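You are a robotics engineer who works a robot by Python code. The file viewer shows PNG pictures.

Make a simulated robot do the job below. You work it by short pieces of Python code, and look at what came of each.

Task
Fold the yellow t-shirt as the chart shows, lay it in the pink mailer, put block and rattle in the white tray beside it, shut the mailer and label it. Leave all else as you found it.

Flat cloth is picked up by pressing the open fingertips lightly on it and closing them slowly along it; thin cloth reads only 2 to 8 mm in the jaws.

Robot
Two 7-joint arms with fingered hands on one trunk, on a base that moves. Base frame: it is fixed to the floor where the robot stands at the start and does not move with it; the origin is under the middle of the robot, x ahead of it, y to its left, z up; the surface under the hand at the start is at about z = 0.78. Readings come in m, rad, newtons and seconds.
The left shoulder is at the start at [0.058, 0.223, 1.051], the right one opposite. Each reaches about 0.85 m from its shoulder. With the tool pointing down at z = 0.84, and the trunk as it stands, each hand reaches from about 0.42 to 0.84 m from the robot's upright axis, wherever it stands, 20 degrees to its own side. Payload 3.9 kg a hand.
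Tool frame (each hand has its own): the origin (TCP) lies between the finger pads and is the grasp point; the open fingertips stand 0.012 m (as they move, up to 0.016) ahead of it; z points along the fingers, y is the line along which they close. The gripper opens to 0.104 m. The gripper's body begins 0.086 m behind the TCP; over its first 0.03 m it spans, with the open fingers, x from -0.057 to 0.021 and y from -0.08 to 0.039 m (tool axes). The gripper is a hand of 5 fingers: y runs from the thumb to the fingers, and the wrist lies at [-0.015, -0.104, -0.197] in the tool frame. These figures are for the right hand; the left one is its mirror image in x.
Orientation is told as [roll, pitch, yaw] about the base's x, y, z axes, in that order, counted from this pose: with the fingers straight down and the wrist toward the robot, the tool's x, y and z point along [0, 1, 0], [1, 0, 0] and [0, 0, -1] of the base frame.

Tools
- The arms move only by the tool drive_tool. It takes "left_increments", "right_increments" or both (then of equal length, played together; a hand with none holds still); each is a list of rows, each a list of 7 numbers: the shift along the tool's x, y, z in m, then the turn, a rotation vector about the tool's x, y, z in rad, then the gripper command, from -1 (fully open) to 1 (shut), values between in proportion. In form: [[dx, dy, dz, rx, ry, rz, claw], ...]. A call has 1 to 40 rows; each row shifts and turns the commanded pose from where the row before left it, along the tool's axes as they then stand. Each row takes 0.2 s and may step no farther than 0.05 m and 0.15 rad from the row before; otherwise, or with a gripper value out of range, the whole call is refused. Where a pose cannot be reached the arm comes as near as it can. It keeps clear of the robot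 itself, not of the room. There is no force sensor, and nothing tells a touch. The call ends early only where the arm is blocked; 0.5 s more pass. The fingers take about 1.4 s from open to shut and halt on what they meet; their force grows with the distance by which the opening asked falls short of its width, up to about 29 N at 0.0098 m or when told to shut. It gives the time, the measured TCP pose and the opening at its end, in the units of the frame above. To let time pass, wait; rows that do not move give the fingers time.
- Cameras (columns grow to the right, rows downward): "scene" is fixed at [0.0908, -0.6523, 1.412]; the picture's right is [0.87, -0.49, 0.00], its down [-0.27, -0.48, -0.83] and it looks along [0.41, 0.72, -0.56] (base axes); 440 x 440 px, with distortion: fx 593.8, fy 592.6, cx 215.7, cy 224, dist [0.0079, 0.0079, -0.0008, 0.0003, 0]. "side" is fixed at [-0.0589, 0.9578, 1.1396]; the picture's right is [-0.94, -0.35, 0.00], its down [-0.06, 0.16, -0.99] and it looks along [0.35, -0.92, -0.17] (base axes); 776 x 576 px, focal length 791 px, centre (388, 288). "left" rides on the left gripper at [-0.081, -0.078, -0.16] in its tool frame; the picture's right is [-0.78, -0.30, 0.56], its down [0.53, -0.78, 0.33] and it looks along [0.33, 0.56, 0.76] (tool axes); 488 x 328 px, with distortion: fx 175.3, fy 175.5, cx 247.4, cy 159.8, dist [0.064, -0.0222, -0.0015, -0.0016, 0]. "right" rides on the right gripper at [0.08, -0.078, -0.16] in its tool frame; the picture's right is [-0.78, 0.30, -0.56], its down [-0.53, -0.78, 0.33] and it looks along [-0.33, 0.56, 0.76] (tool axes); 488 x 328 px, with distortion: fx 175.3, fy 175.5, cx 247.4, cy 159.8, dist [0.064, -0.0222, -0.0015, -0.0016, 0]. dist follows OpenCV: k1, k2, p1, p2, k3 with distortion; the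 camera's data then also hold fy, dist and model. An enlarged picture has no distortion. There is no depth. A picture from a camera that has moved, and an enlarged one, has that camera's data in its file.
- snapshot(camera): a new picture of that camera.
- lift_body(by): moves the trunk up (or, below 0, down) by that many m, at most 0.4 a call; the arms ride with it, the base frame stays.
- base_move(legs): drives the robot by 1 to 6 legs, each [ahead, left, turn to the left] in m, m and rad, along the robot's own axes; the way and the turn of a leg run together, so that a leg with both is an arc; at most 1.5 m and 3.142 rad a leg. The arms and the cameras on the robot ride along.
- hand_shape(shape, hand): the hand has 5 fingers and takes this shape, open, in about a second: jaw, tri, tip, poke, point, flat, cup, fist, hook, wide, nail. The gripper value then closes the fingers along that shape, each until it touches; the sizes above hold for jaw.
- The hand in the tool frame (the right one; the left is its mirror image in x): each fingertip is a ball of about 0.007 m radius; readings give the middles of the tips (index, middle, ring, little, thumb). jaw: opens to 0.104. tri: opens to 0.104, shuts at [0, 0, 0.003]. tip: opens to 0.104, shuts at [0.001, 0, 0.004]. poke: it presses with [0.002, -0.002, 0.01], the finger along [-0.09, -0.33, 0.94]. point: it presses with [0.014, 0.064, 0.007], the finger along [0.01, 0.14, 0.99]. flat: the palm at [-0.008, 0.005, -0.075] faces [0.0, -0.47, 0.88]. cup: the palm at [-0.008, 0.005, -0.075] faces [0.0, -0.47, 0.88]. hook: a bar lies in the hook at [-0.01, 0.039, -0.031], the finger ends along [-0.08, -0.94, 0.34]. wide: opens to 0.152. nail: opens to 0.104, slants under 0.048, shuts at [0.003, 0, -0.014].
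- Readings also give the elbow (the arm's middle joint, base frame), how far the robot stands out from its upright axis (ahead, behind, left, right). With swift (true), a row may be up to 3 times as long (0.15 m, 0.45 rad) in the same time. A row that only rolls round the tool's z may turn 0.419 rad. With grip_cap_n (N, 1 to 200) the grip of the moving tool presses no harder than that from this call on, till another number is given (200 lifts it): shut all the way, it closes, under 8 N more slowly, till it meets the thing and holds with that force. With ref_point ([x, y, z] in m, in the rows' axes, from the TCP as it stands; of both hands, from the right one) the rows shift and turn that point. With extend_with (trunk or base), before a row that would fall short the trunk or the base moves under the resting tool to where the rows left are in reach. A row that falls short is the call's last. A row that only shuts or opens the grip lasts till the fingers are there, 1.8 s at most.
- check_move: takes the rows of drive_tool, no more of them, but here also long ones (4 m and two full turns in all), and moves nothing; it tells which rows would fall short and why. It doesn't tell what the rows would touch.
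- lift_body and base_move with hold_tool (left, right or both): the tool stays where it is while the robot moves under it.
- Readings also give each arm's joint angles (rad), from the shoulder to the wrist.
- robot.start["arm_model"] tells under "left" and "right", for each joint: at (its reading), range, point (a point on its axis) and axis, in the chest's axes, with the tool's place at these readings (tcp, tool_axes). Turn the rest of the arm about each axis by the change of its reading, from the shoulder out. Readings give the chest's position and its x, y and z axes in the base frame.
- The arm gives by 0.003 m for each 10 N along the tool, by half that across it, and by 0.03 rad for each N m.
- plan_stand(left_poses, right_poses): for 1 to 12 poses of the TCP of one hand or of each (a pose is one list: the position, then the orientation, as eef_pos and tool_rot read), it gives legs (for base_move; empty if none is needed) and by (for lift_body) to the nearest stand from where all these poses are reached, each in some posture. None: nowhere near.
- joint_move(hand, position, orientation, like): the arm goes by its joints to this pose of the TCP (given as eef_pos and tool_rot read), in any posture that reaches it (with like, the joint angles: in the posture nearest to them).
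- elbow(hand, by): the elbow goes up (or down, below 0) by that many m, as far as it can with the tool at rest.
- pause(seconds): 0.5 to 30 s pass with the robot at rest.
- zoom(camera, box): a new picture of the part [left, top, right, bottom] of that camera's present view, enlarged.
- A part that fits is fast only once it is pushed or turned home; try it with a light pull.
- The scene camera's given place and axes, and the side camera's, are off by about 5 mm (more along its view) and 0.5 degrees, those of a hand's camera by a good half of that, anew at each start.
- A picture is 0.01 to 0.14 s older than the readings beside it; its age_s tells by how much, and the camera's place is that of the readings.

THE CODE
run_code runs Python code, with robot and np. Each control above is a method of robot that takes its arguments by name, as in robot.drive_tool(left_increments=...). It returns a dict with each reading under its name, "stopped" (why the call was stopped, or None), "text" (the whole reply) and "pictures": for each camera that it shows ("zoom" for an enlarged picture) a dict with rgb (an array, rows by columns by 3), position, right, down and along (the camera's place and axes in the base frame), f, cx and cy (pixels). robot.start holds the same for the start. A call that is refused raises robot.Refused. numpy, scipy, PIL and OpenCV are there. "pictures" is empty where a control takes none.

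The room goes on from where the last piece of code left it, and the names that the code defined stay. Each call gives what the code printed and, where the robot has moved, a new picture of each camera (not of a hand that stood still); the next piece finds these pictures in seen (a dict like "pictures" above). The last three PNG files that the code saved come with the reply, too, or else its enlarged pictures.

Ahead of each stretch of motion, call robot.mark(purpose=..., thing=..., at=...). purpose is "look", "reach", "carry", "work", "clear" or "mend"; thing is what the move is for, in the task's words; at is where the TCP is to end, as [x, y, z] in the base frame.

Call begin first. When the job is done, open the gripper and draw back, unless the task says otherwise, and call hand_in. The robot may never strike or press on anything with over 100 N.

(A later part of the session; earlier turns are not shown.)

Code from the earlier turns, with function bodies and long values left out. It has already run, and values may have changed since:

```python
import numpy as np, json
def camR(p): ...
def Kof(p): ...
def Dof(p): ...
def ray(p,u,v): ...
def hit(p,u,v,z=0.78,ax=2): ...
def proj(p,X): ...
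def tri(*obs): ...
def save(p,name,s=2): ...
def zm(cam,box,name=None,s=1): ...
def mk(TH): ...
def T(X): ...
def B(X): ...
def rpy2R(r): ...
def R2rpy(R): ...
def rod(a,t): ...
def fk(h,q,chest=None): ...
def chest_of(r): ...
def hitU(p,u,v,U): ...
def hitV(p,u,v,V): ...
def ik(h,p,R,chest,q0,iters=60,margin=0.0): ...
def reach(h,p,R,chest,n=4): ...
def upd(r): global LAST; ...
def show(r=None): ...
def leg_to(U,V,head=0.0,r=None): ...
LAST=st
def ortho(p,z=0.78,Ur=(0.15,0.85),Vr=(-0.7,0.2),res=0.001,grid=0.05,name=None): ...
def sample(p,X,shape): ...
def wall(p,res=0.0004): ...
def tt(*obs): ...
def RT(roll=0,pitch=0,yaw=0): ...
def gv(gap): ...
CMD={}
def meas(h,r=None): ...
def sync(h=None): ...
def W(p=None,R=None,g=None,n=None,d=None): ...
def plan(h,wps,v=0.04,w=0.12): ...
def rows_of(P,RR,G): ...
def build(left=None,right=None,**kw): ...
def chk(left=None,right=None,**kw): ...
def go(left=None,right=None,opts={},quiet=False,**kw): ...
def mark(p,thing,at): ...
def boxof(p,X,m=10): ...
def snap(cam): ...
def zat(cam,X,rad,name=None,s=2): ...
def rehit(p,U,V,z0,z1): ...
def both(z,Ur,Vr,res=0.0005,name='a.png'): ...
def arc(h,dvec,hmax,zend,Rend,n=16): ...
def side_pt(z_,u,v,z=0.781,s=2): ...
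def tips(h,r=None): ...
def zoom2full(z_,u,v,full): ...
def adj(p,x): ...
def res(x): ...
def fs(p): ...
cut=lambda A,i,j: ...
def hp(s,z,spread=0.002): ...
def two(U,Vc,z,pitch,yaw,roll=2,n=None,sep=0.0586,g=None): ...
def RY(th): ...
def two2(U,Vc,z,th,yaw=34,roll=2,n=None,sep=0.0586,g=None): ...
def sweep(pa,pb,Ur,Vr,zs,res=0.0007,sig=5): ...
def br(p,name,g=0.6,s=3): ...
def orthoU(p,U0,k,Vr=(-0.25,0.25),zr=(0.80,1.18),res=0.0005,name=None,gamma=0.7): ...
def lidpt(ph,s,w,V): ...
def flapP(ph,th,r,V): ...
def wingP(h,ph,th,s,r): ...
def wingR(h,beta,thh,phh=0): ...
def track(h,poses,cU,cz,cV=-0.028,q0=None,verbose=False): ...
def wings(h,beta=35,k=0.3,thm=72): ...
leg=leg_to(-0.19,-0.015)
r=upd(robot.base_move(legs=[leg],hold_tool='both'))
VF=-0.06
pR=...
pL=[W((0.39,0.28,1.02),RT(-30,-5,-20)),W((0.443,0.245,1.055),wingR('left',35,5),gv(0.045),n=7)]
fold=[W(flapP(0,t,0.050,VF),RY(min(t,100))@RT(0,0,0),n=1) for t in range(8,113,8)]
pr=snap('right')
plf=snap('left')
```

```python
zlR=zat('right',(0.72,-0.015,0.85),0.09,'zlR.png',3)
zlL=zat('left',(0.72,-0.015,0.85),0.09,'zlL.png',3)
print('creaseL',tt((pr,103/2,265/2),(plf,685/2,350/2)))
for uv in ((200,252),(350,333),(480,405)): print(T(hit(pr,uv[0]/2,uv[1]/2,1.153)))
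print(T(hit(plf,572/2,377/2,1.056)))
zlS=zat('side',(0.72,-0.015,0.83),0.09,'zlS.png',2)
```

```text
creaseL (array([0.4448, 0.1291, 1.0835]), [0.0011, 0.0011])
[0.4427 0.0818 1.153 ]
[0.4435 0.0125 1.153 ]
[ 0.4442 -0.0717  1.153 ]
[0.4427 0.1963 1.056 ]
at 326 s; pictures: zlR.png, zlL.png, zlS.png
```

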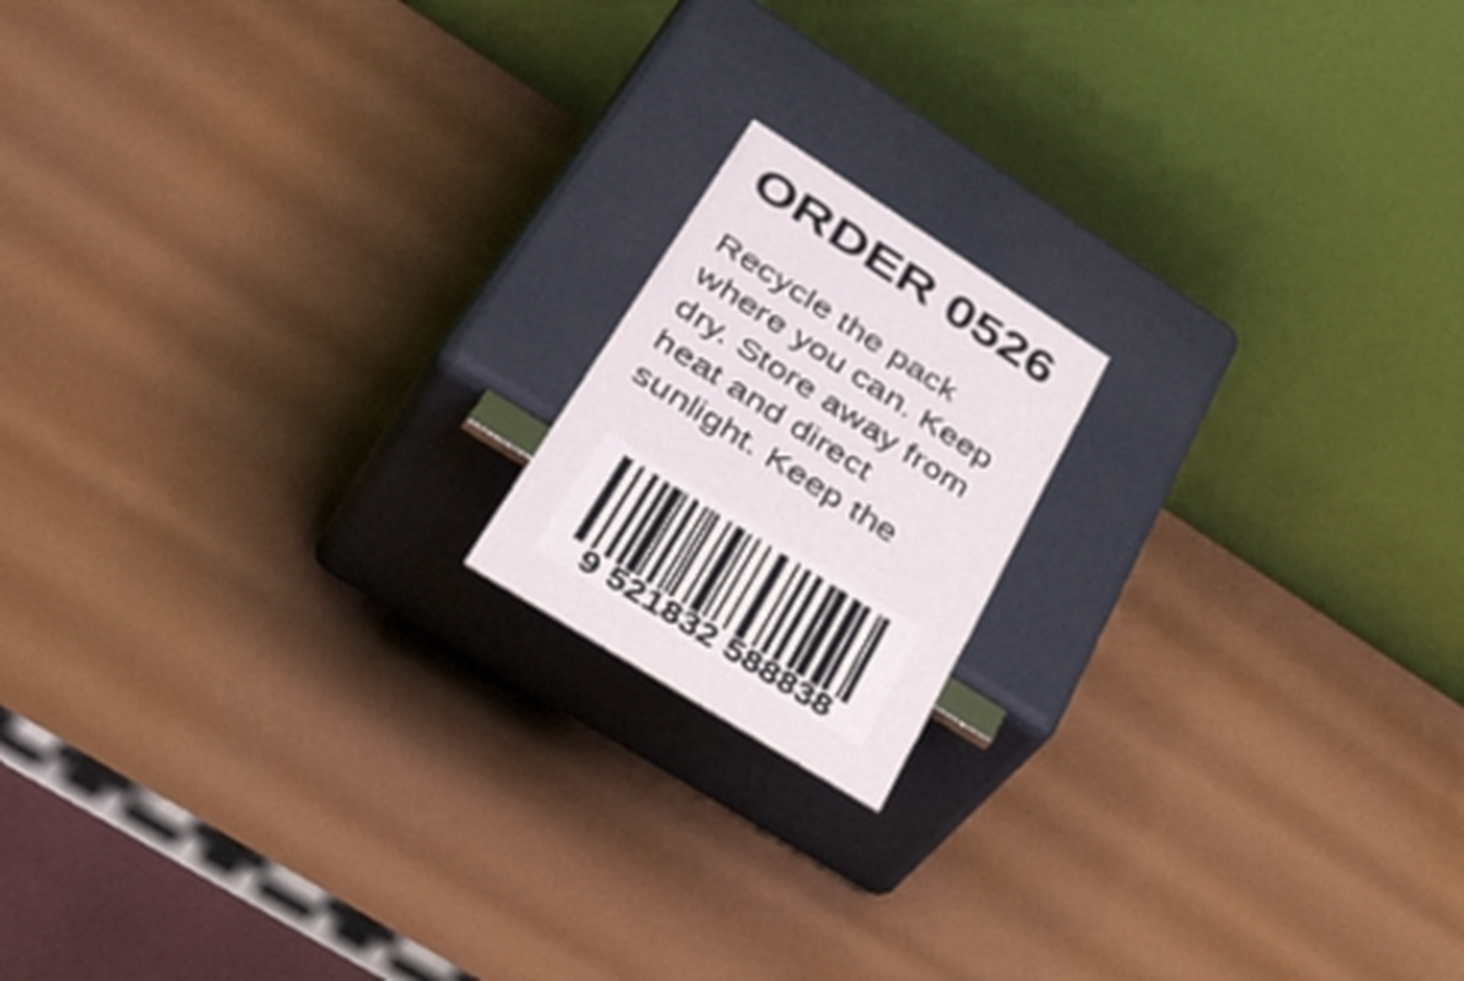

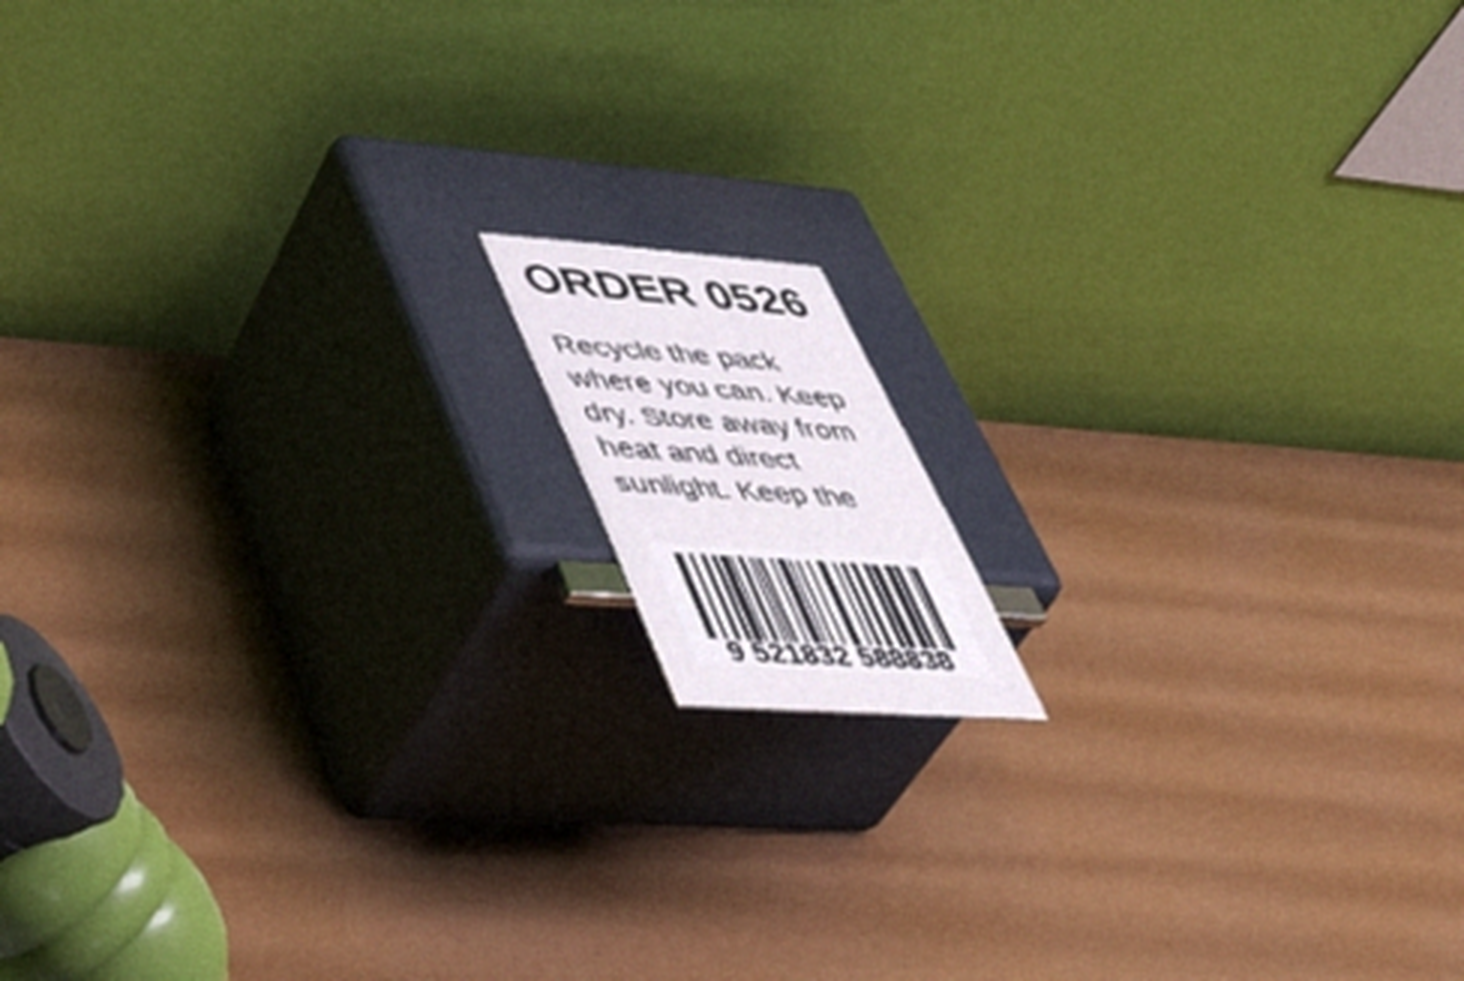

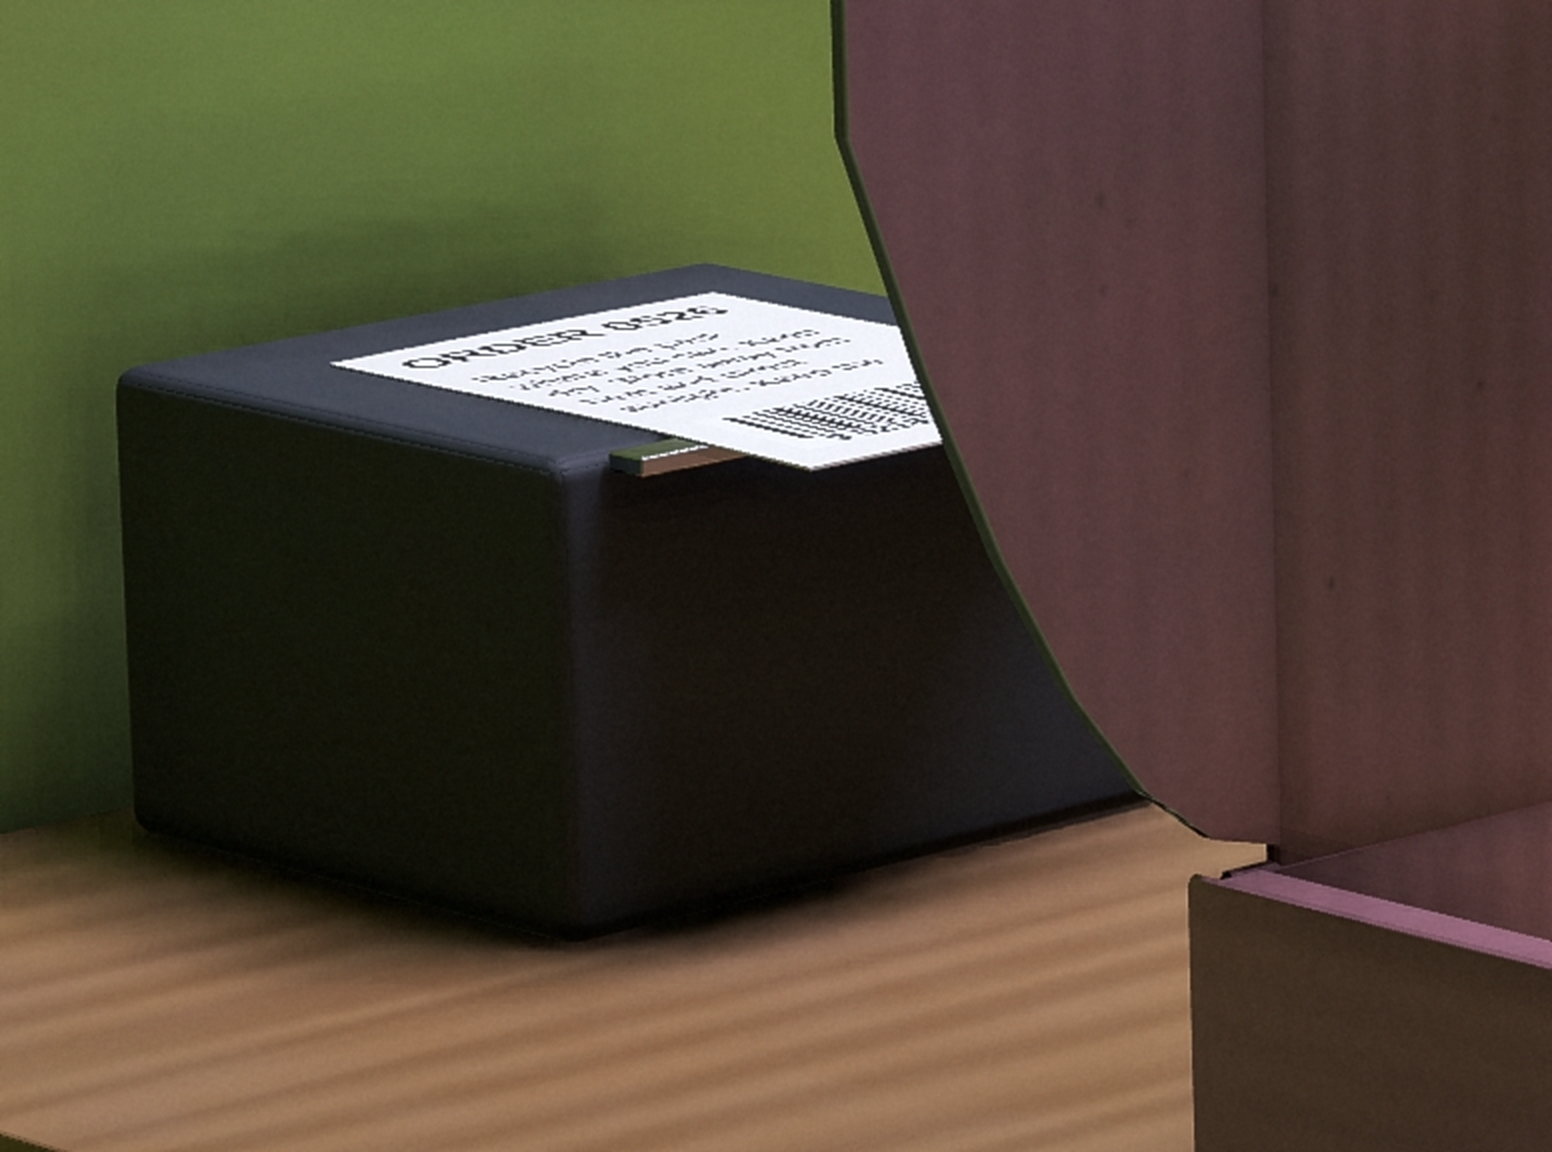

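```python
LB={}
for k,(a,b) in {'FL':((753,120),(480,233)),'FR':((1110,358),(820,267)),'NR':((879,812),(1048,719)),'NL':((465,564),(679,707)),'barL':((467,420),(568,594)),'barR':((993,737),(1047,617))}.items():
    LB[k]=tt((zlR,a[0]/3,a[1]/3),(zlL,b[0]/3,b[1]/3));print(k,LB[k])
HU,LL=0.446,0.229
go(right=[W(flapP(0.5,0,0.050,VF),RT(0,-3,0),gv(0.02),n=3),W(g=1.0,n=1)],opts=dict(grip_cap_n=6))
print(np.round(LAST['right_fingertips'],4).tolist())
z3=zat('scene',(0.44,-0.06,1.12),0.10,'z3.png',2)
```

```text
FL (array([0.7912, 0.0158, 0.8496]), [0.0041, 0.0041])
FR (array([ 0.7936, -0.0621,  0.8484]), [0.0045, 0.0045])
NR (array([ 0.6776, -0.0634,  0.8471]), [0.0036, 0.0036])
NL (array([0.6758, 0.0144, 0.8479]), [0.0035, 0.0035])
barL (array([0.7011, 0.0268, 0.8471]), [0.0035, 0.0035])
barR (array([ 0.7031, -0.075 ,  0.8474]), [0.0043, 0.0043])
right at [ 0.4421 -0.0606  1.136 ] err [-0.0015 -0.0006  0.    ] rot err [0.002  0.0004 0.0017] gap 0.0 elb [ 0.1412 -0.2712  1.184 ]
[[0.009, 0.006, 0.004], [-0.0096, 0.0059, 0.0045], [-0.025, -0.0069, -0.0568], [-0.036, -0.0082, -0.0637], [-0.0001, -0.0075, 0.0026]]
at 328 s; pictures: scene, right, side, z3.png
```

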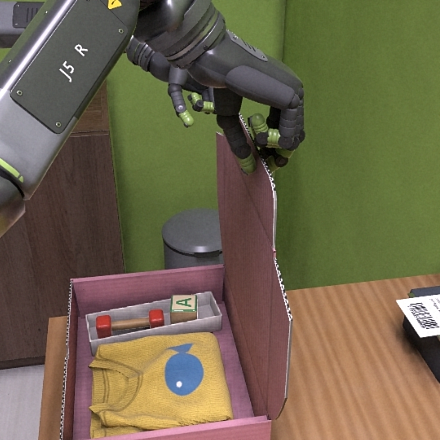

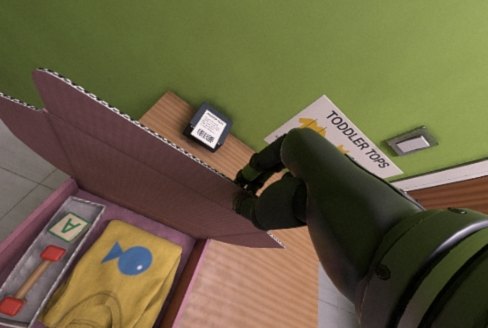

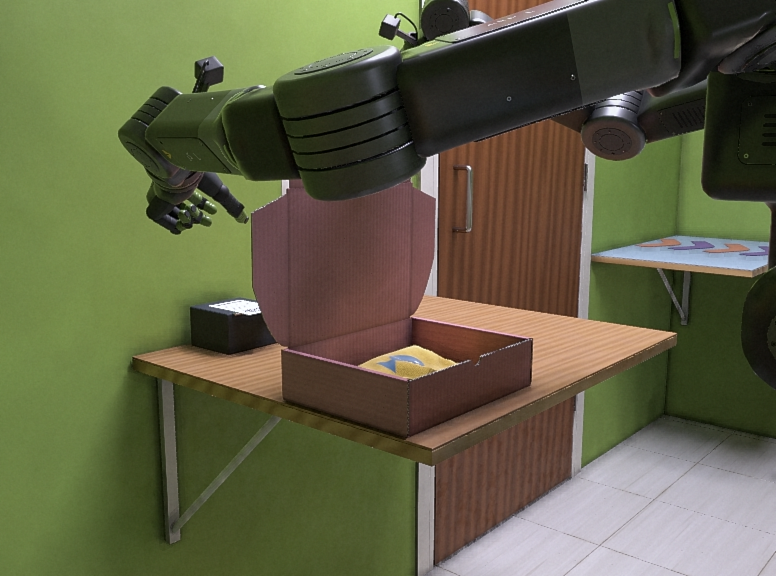

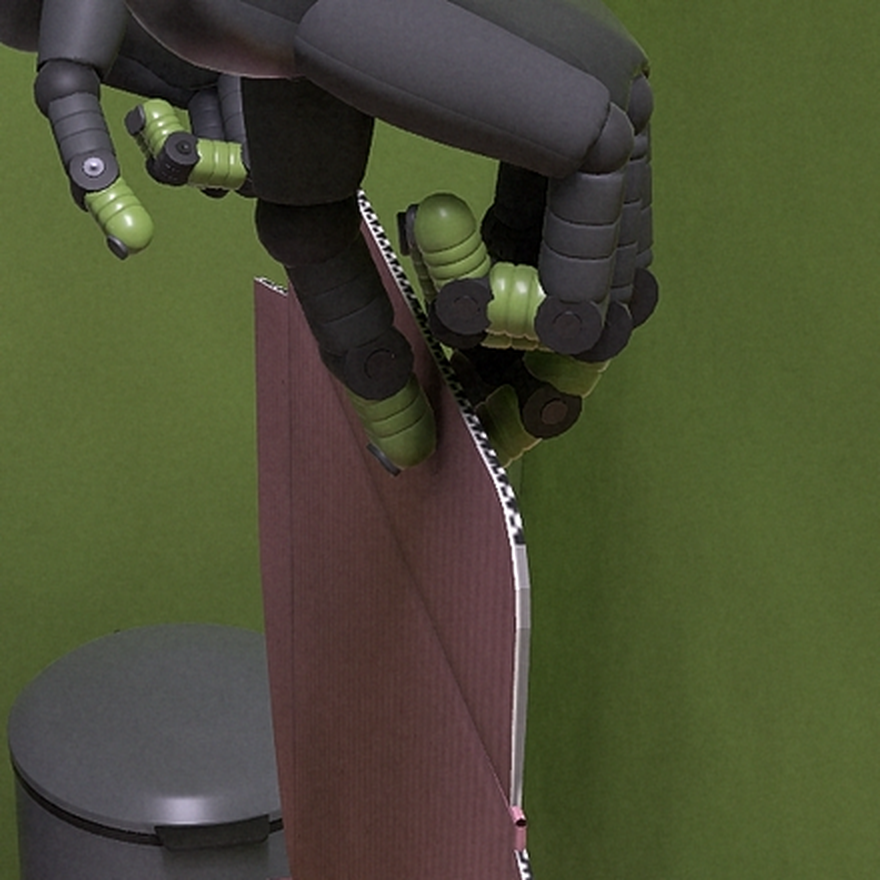

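```python
mark('work','front flap of the mailer lid',flapP(0.5,112,0.05,VF))
go(right=[W(flapP(0.5,t,0.050,VF),RY(t+3)@RT(0,0,0),n=1) for t in (4,11,19,27,35,43,51,56)])
print(np.round(LAST['right_fingertips'],4).tolist())
z3=zat('scene',(0.42,-0.06,1.08),0.12,'z3.png',2)
plf=snap('left');br(plf,'plf.png',0.7,2)
```

```text
right at [ 0.3982 -0.0598  1.1209] err [-0.0041  0.0002  0.0073] rot err [ 0.0081 -0.0103  0.0053] gap 0.0 elb [ 0.0612 -0.35    1.064 ]
[[0.0087, 0.0067, 0.0042], [-0.0091, 0.0066, 0.0043], [-0.0249, -0.0055, -0.0653], [-0.0365, -0.0046, -0.0707], [-0.0015, -0.0067, 0.0019]]
at 330 s; pictures: scene, right, side, z3.png, plf.png
```

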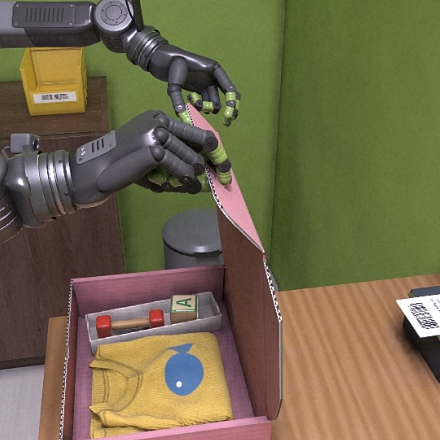

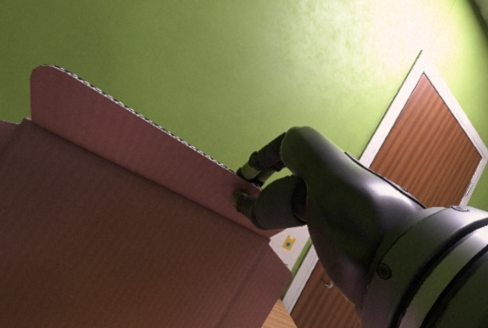

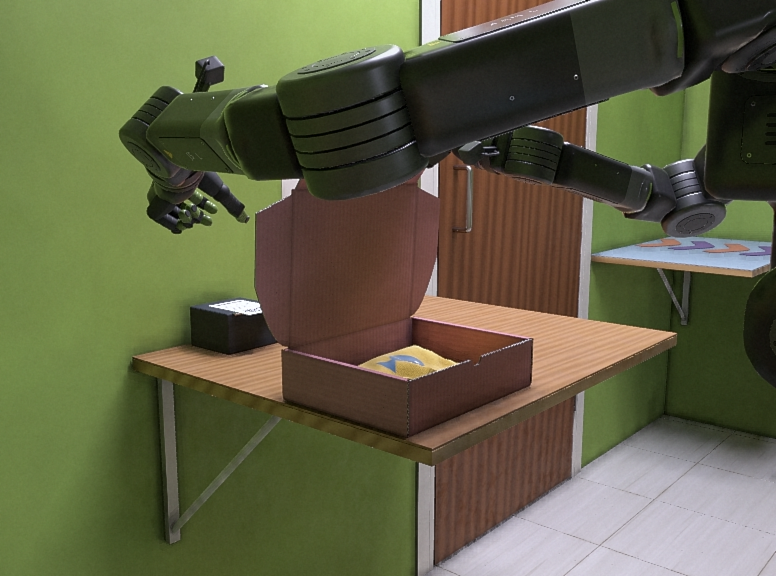

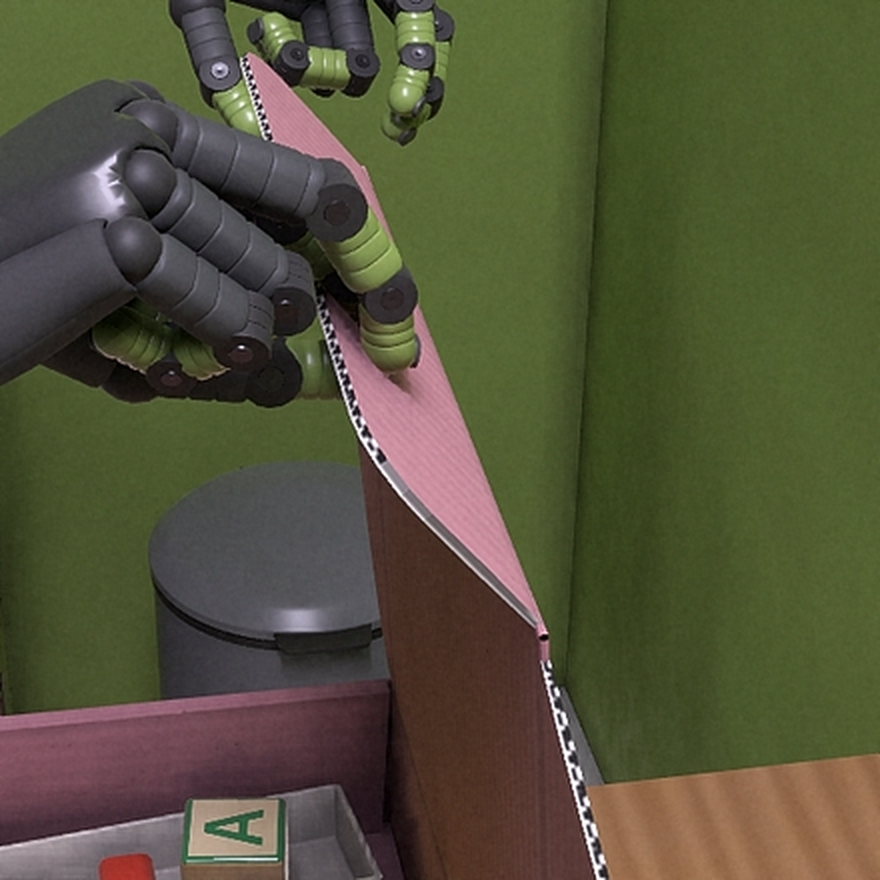

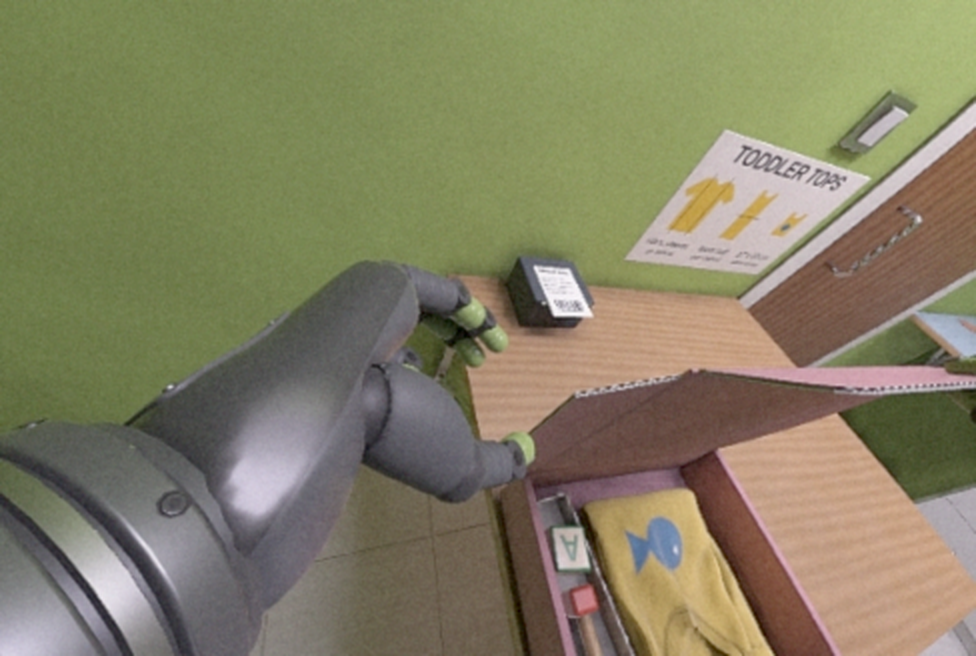

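```python
r=robot.snapshot(camera='right');print(r.keys())
if 'right_eef_pos' in r: upd(r);show()
p=r['pictures']['right'];P,R=CMD['right'];print(T(p['position']),P+R@np.array([0.08,-0.078,-0.16]),P)
z2=zat('right',meas('right')[0],0.06,'z2.png',2)
```

```text
dict_keys(['stopped', 'text', 'taken', 'pictures'])
[0.2199 0.0181 1.1367] [0.225  0.02   1.1291] [ 0.4023 -0.06    1.1136]
at 330 s; pictures: z2.png
```

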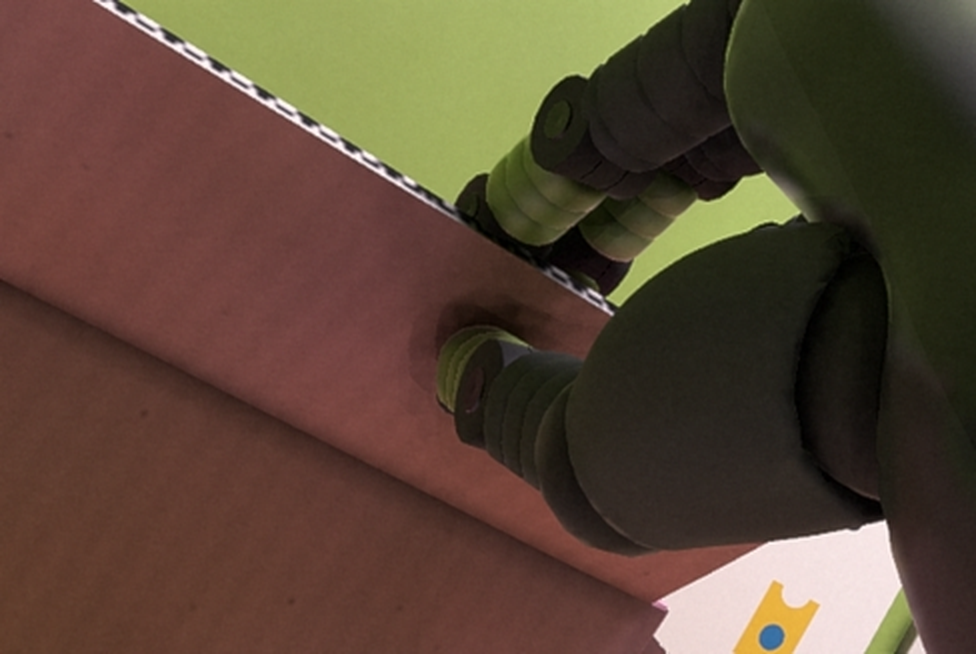

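```python
pr=snap('right')
print('creaseL',tt((pr,27,119),(plf,700/2,370/2)))
def lidstate(p,crease,edge,s=1):
    out=[]
    for nm,pts in (('crease',crease),('edge',edge)):
        # plane through the camera and the line; intersect with V=const gives a ray in (U,z)
        o,d1=ray(p,pts[0][0]/s,pts[0][1]/s);_,d2=ray(p,pts[1][0]/s,pts[1][1]/s);o=T(o);n=np.cross(T(d1),T(d2));out.append((o,n))
    def f(x):
        C=lidpt(x[0],LL,0,-0.03);E=flapP(x[0],x[1],0.065,-0.03)
        return [np.dot(C-out[0][0],out[0][1])/np.linalg.norm(out[0][1]),np.dot(E-out[1][0],out[1][1])/np.linalg.norm(out[1][1])]
    return f
print(hitV(z3,543/2,635/2,-0.145-0.012),hitV(z3,365/2,168/2,0.135-0.012))
print(hitV(z3,378/2,458/2,-0.125-0.012),hitV(z3,247/2,60/2,0.112-0.012))
print(hitV(plf,700/2,370/2,0.133),hitV(plf,840/2,391/2,0.112))
print(tips('right'))
```

```text
creaseL (array([0.4286, 0.1284, 1.083 ]), [0.0009, 0.0009])
[ 0.4244 -0.157   1.0847] [0.4303 0.123  1.0764]
[ 0.3879 -0.137   1.126 ] [0.3882 0.1    1.1277]
[0.4271 0.133  1.0871] [0.3923 0.112  1.1253]
[[ 0.4052 -0.0511  1.1246]
 [ 0.4053 -0.0689  1.1243]
 [ 0.3392 -0.0853  1.149 ]
 [ 0.3351 -0.0969  1.1524]
 [ 0.3965 -0.0613  1.1141]]
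at 330 s; pictures: none, as the robot has not moved
```

```python
P0=meas('right')[0]
go(right=[W(flapP(0.5,t,0.050,VF),RY(t+3)@RT(0,0,0),n=1) for t in (60,64)])
print('moved',meas('right')[0]-P0,'asked',flapP(0.5,64,0.05,VF)-flapP(0.5,56,0.05,VF))
print(np.round(LAST['right_fingertips'],4).tolist(),LAST['right_joint angles'])
z3=zat('scene',(0.42,-0.06,1.08),0.12,'z3.png',2)
```

```text
right at [ 0.3944 -0.0603  1.1153] err [-0.0044 -0.0003  0.0078] rot err [ 0.0065 -0.0127  0.0033] gap 0.0 elb [ 0.0485 -0.3503  1.051 ]
moved [-0.0038 -0.0004 -0.0056] asked [-0.0034  0.     -0.0061]
[[0.0094, 0.0073, 0.0049], [-0.0076, 0.0076, 0.0053], [-0.0249, -0.0055, -0.0653], [-0.0365, -0.0046, -0.0707], [0.0001, -0.0065, 0.0016]] [0.792, 0.408, -1.161, 1.817, -0.885, -1.168, 1.484]
at 331 s; pictures: scene, right, side, z3.png
```

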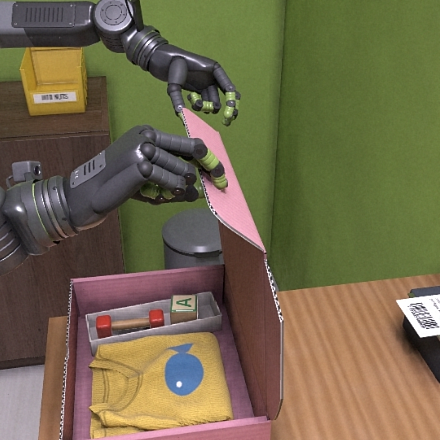

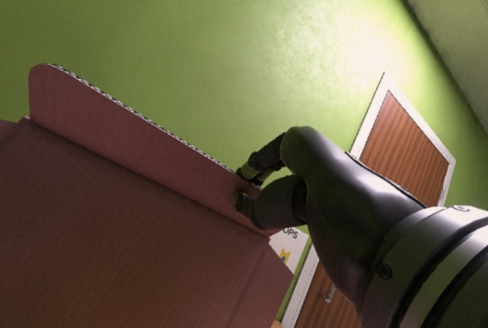

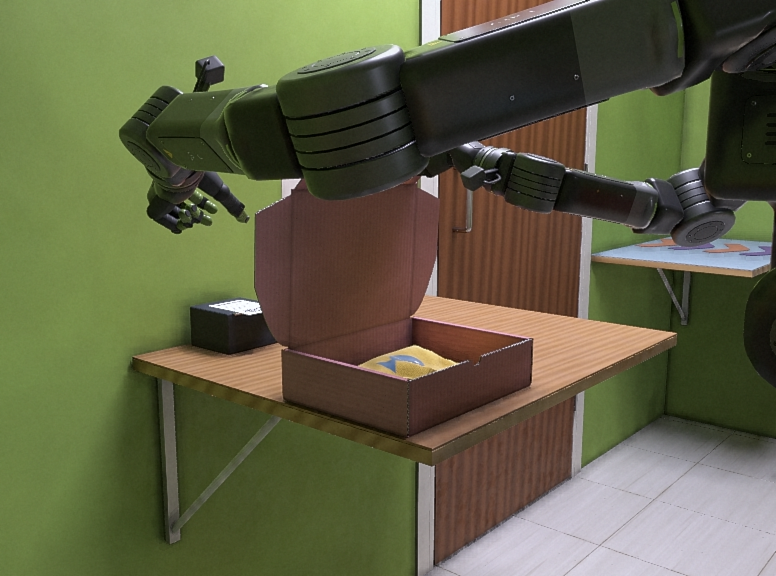

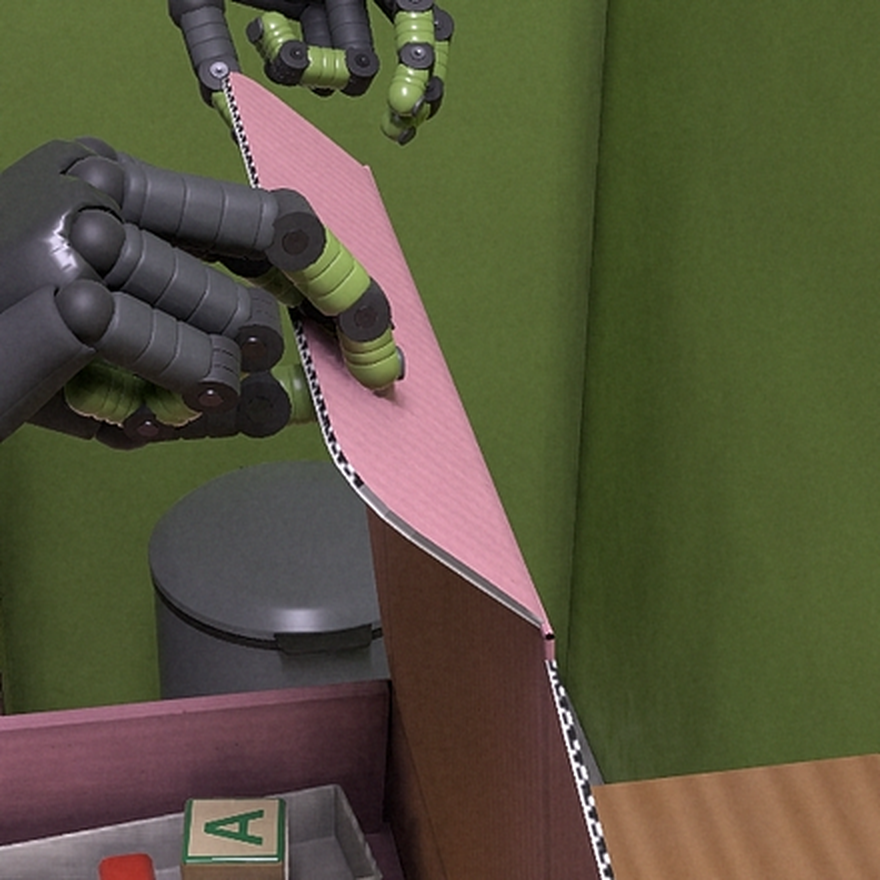

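```python
go(right=[W(flapP(0.5,t,0.050,VF),RY(a)@RT(0,0,0),n=1) for t,a in ((70,73),(78,81),(86,88),(94,94),(102,99),(110,103),(117,105),(122,106))])
print(np.round(LAST['right_fingertips'],4).tolist(),LAST['right_joint angles'])
z3=zat('scene',(0.42,-0.06,1.06),0.12,'z3.png',2)
plf=snap('left');br(plf,'plf.png',0.7,2)
```

```text
right at [ 0.3979 -0.0598  1.0627] err [-0.004   0.0002  0.0036] rot err [ 0.001  -0.0055  0.0035] gap 0.0 elb [ 0.0516 -0.2822  1.03  ]
[[0.0097, 0.0061, 0.0039], [-0.0076, 0.0054, 0.0033], [-0.0249, -0.0055, -0.0653], [-0.0365, -0.0046, -0.0707], [-0.0001, -0.008, 0.0029]] [0.764, 0.199, -1.367, 1.031, -1.798, -1.513, 2.332]
at 333 s; pictures: scene, right, side, z3.png, plf.png
```

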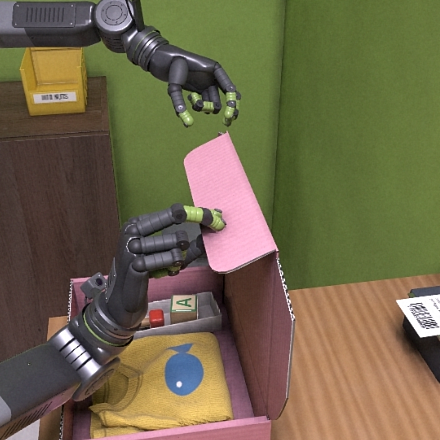

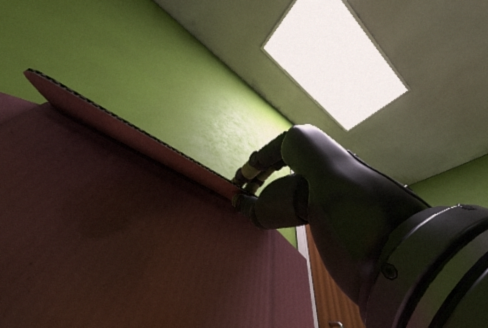

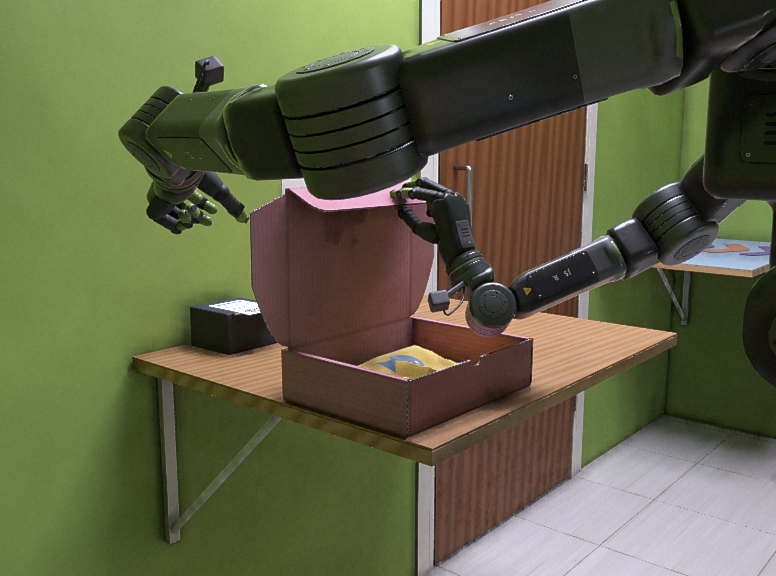

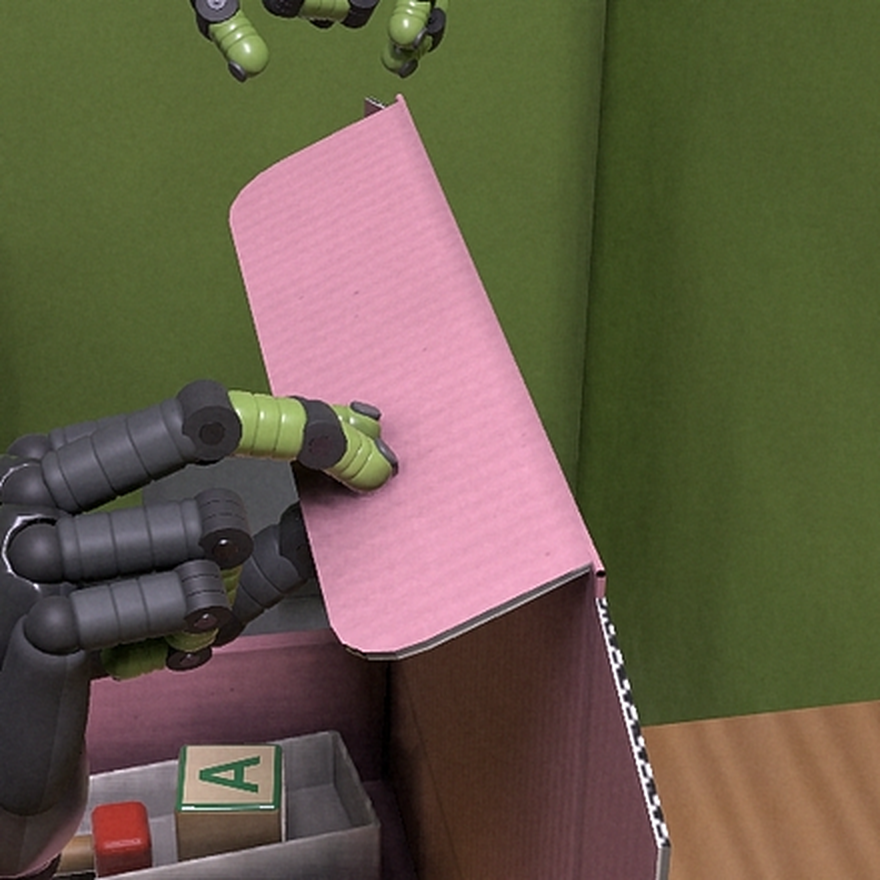

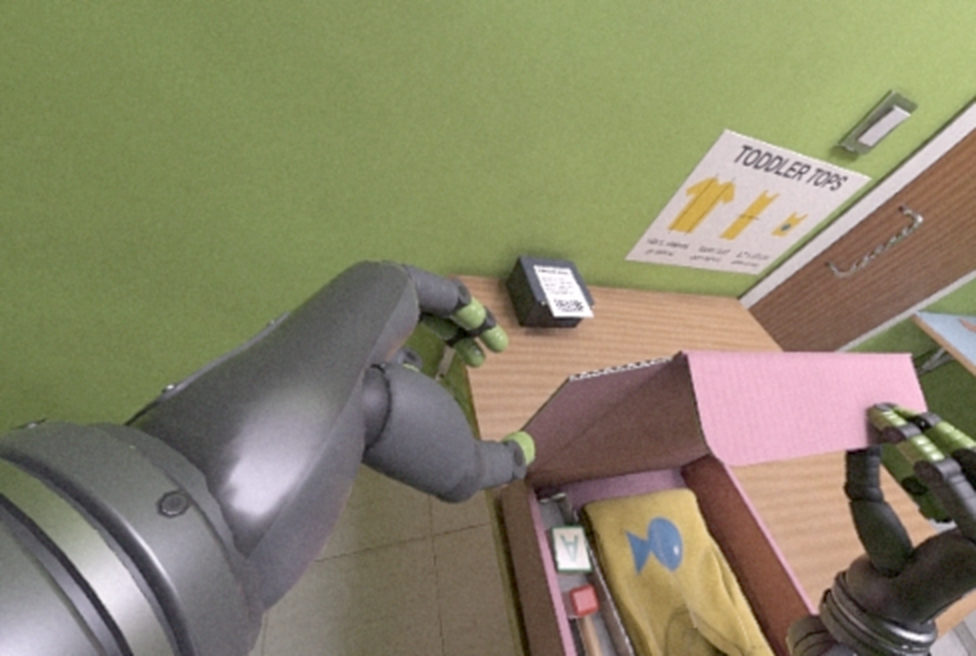

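```python
mark('clear','front flap of the mailer lid',(0.345,-0.085,1.085))
go(right=[W(flapP(0.5,112,0.054,VF),RY(102)@RT(0,0,0),gv(0.025),n=2),W(flapP(0.5,98,0.064,VF),RY(96)@RT(0,0,0),gv(0.055),n=3),W((0.345,-0.085,1.085),RY(84)@RT(6,0,0),gv(0.055),n=3)])
z3=zat('scene',(0.42,-0.06,1.06),0.12,'z3.png',2)
plf=snap('left');br(plf,'plf.png',0.7,2)
```

```text
right at [ 0.3426 -0.0861  1.0849] err [-0.0024 -0.0011 -0.0001] rot err [-0.002   0.0021 -0.001 ] gap 0.0562 elb [ 0.0043 -0.3928  1.036 ]
at 335 s; pictures: scene, right, side, z3.png, plf.png
```

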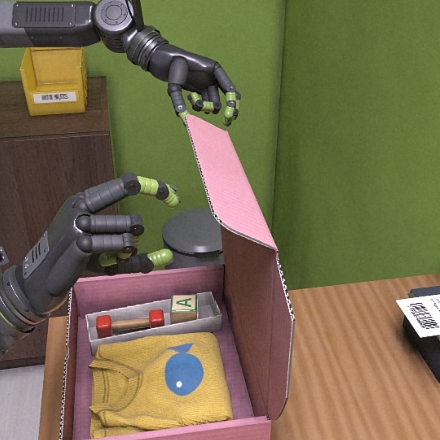

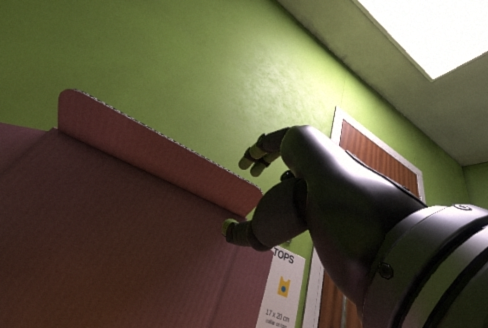

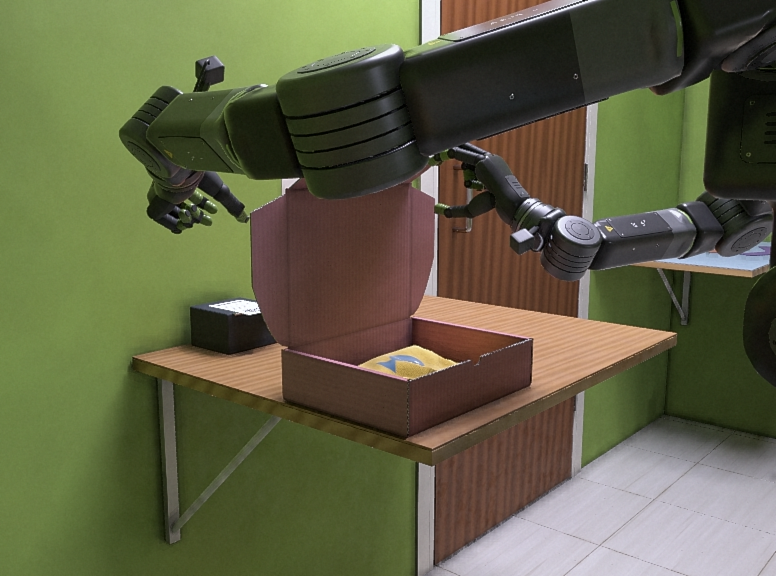

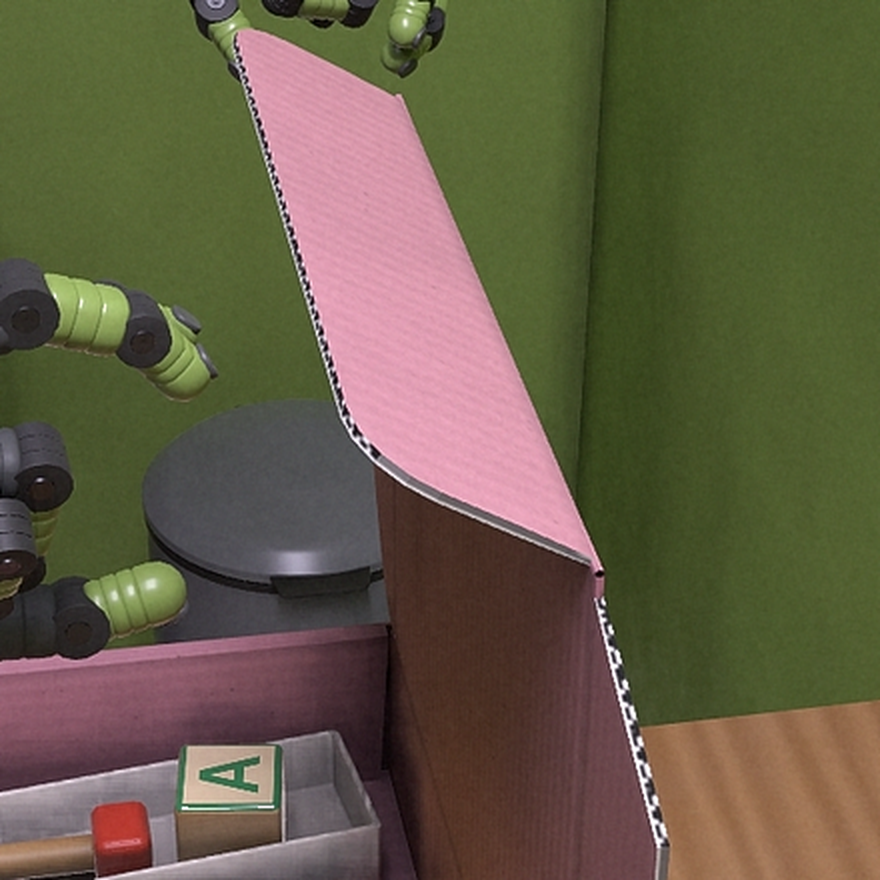

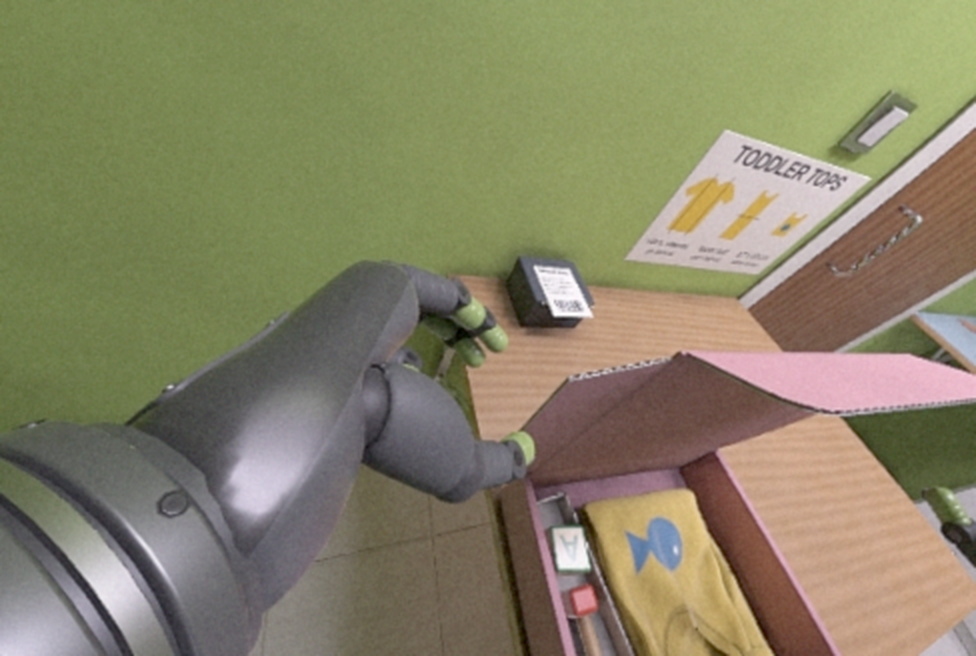

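```python
pr=snap('right')
c=hitV(plf,685/2,352/2,0.133);e=hitV(plf,835/2,415/2,0.112);print(c,e,np.degrees(np.arctan2(c[0]-e[0],e[2]-c[2])),np.hypot(*(e-c)[[0,2]]))
c=hitV(z3,600/2,574/2,-0.157);e=hitV(z3,345/2,420/2,-0.135);print(c,e,np.degrees(np.arctan2(c[0]-e[0],e[2]-c[2])),np.hypot(*(e-c)[[0,2]]))
print(tt((pr,57,129),(plf,685/2,352/2)))
br(pr,'pr.png',0.6,3)
```

```text
[0.4408 0.133  1.0857] [0.3849 0.112  1.1172] 60.589826823820324 0.06409582421266305
[ 0.4376 -0.157   1.0842] [ 0.3809 -0.135   1.1193] 58.267124150974716 0.06665993852643166
(array([0.4437, 0.1266, 1.0813]), [0.0, 0.0])
at 335 s; pictures: pr.png
```

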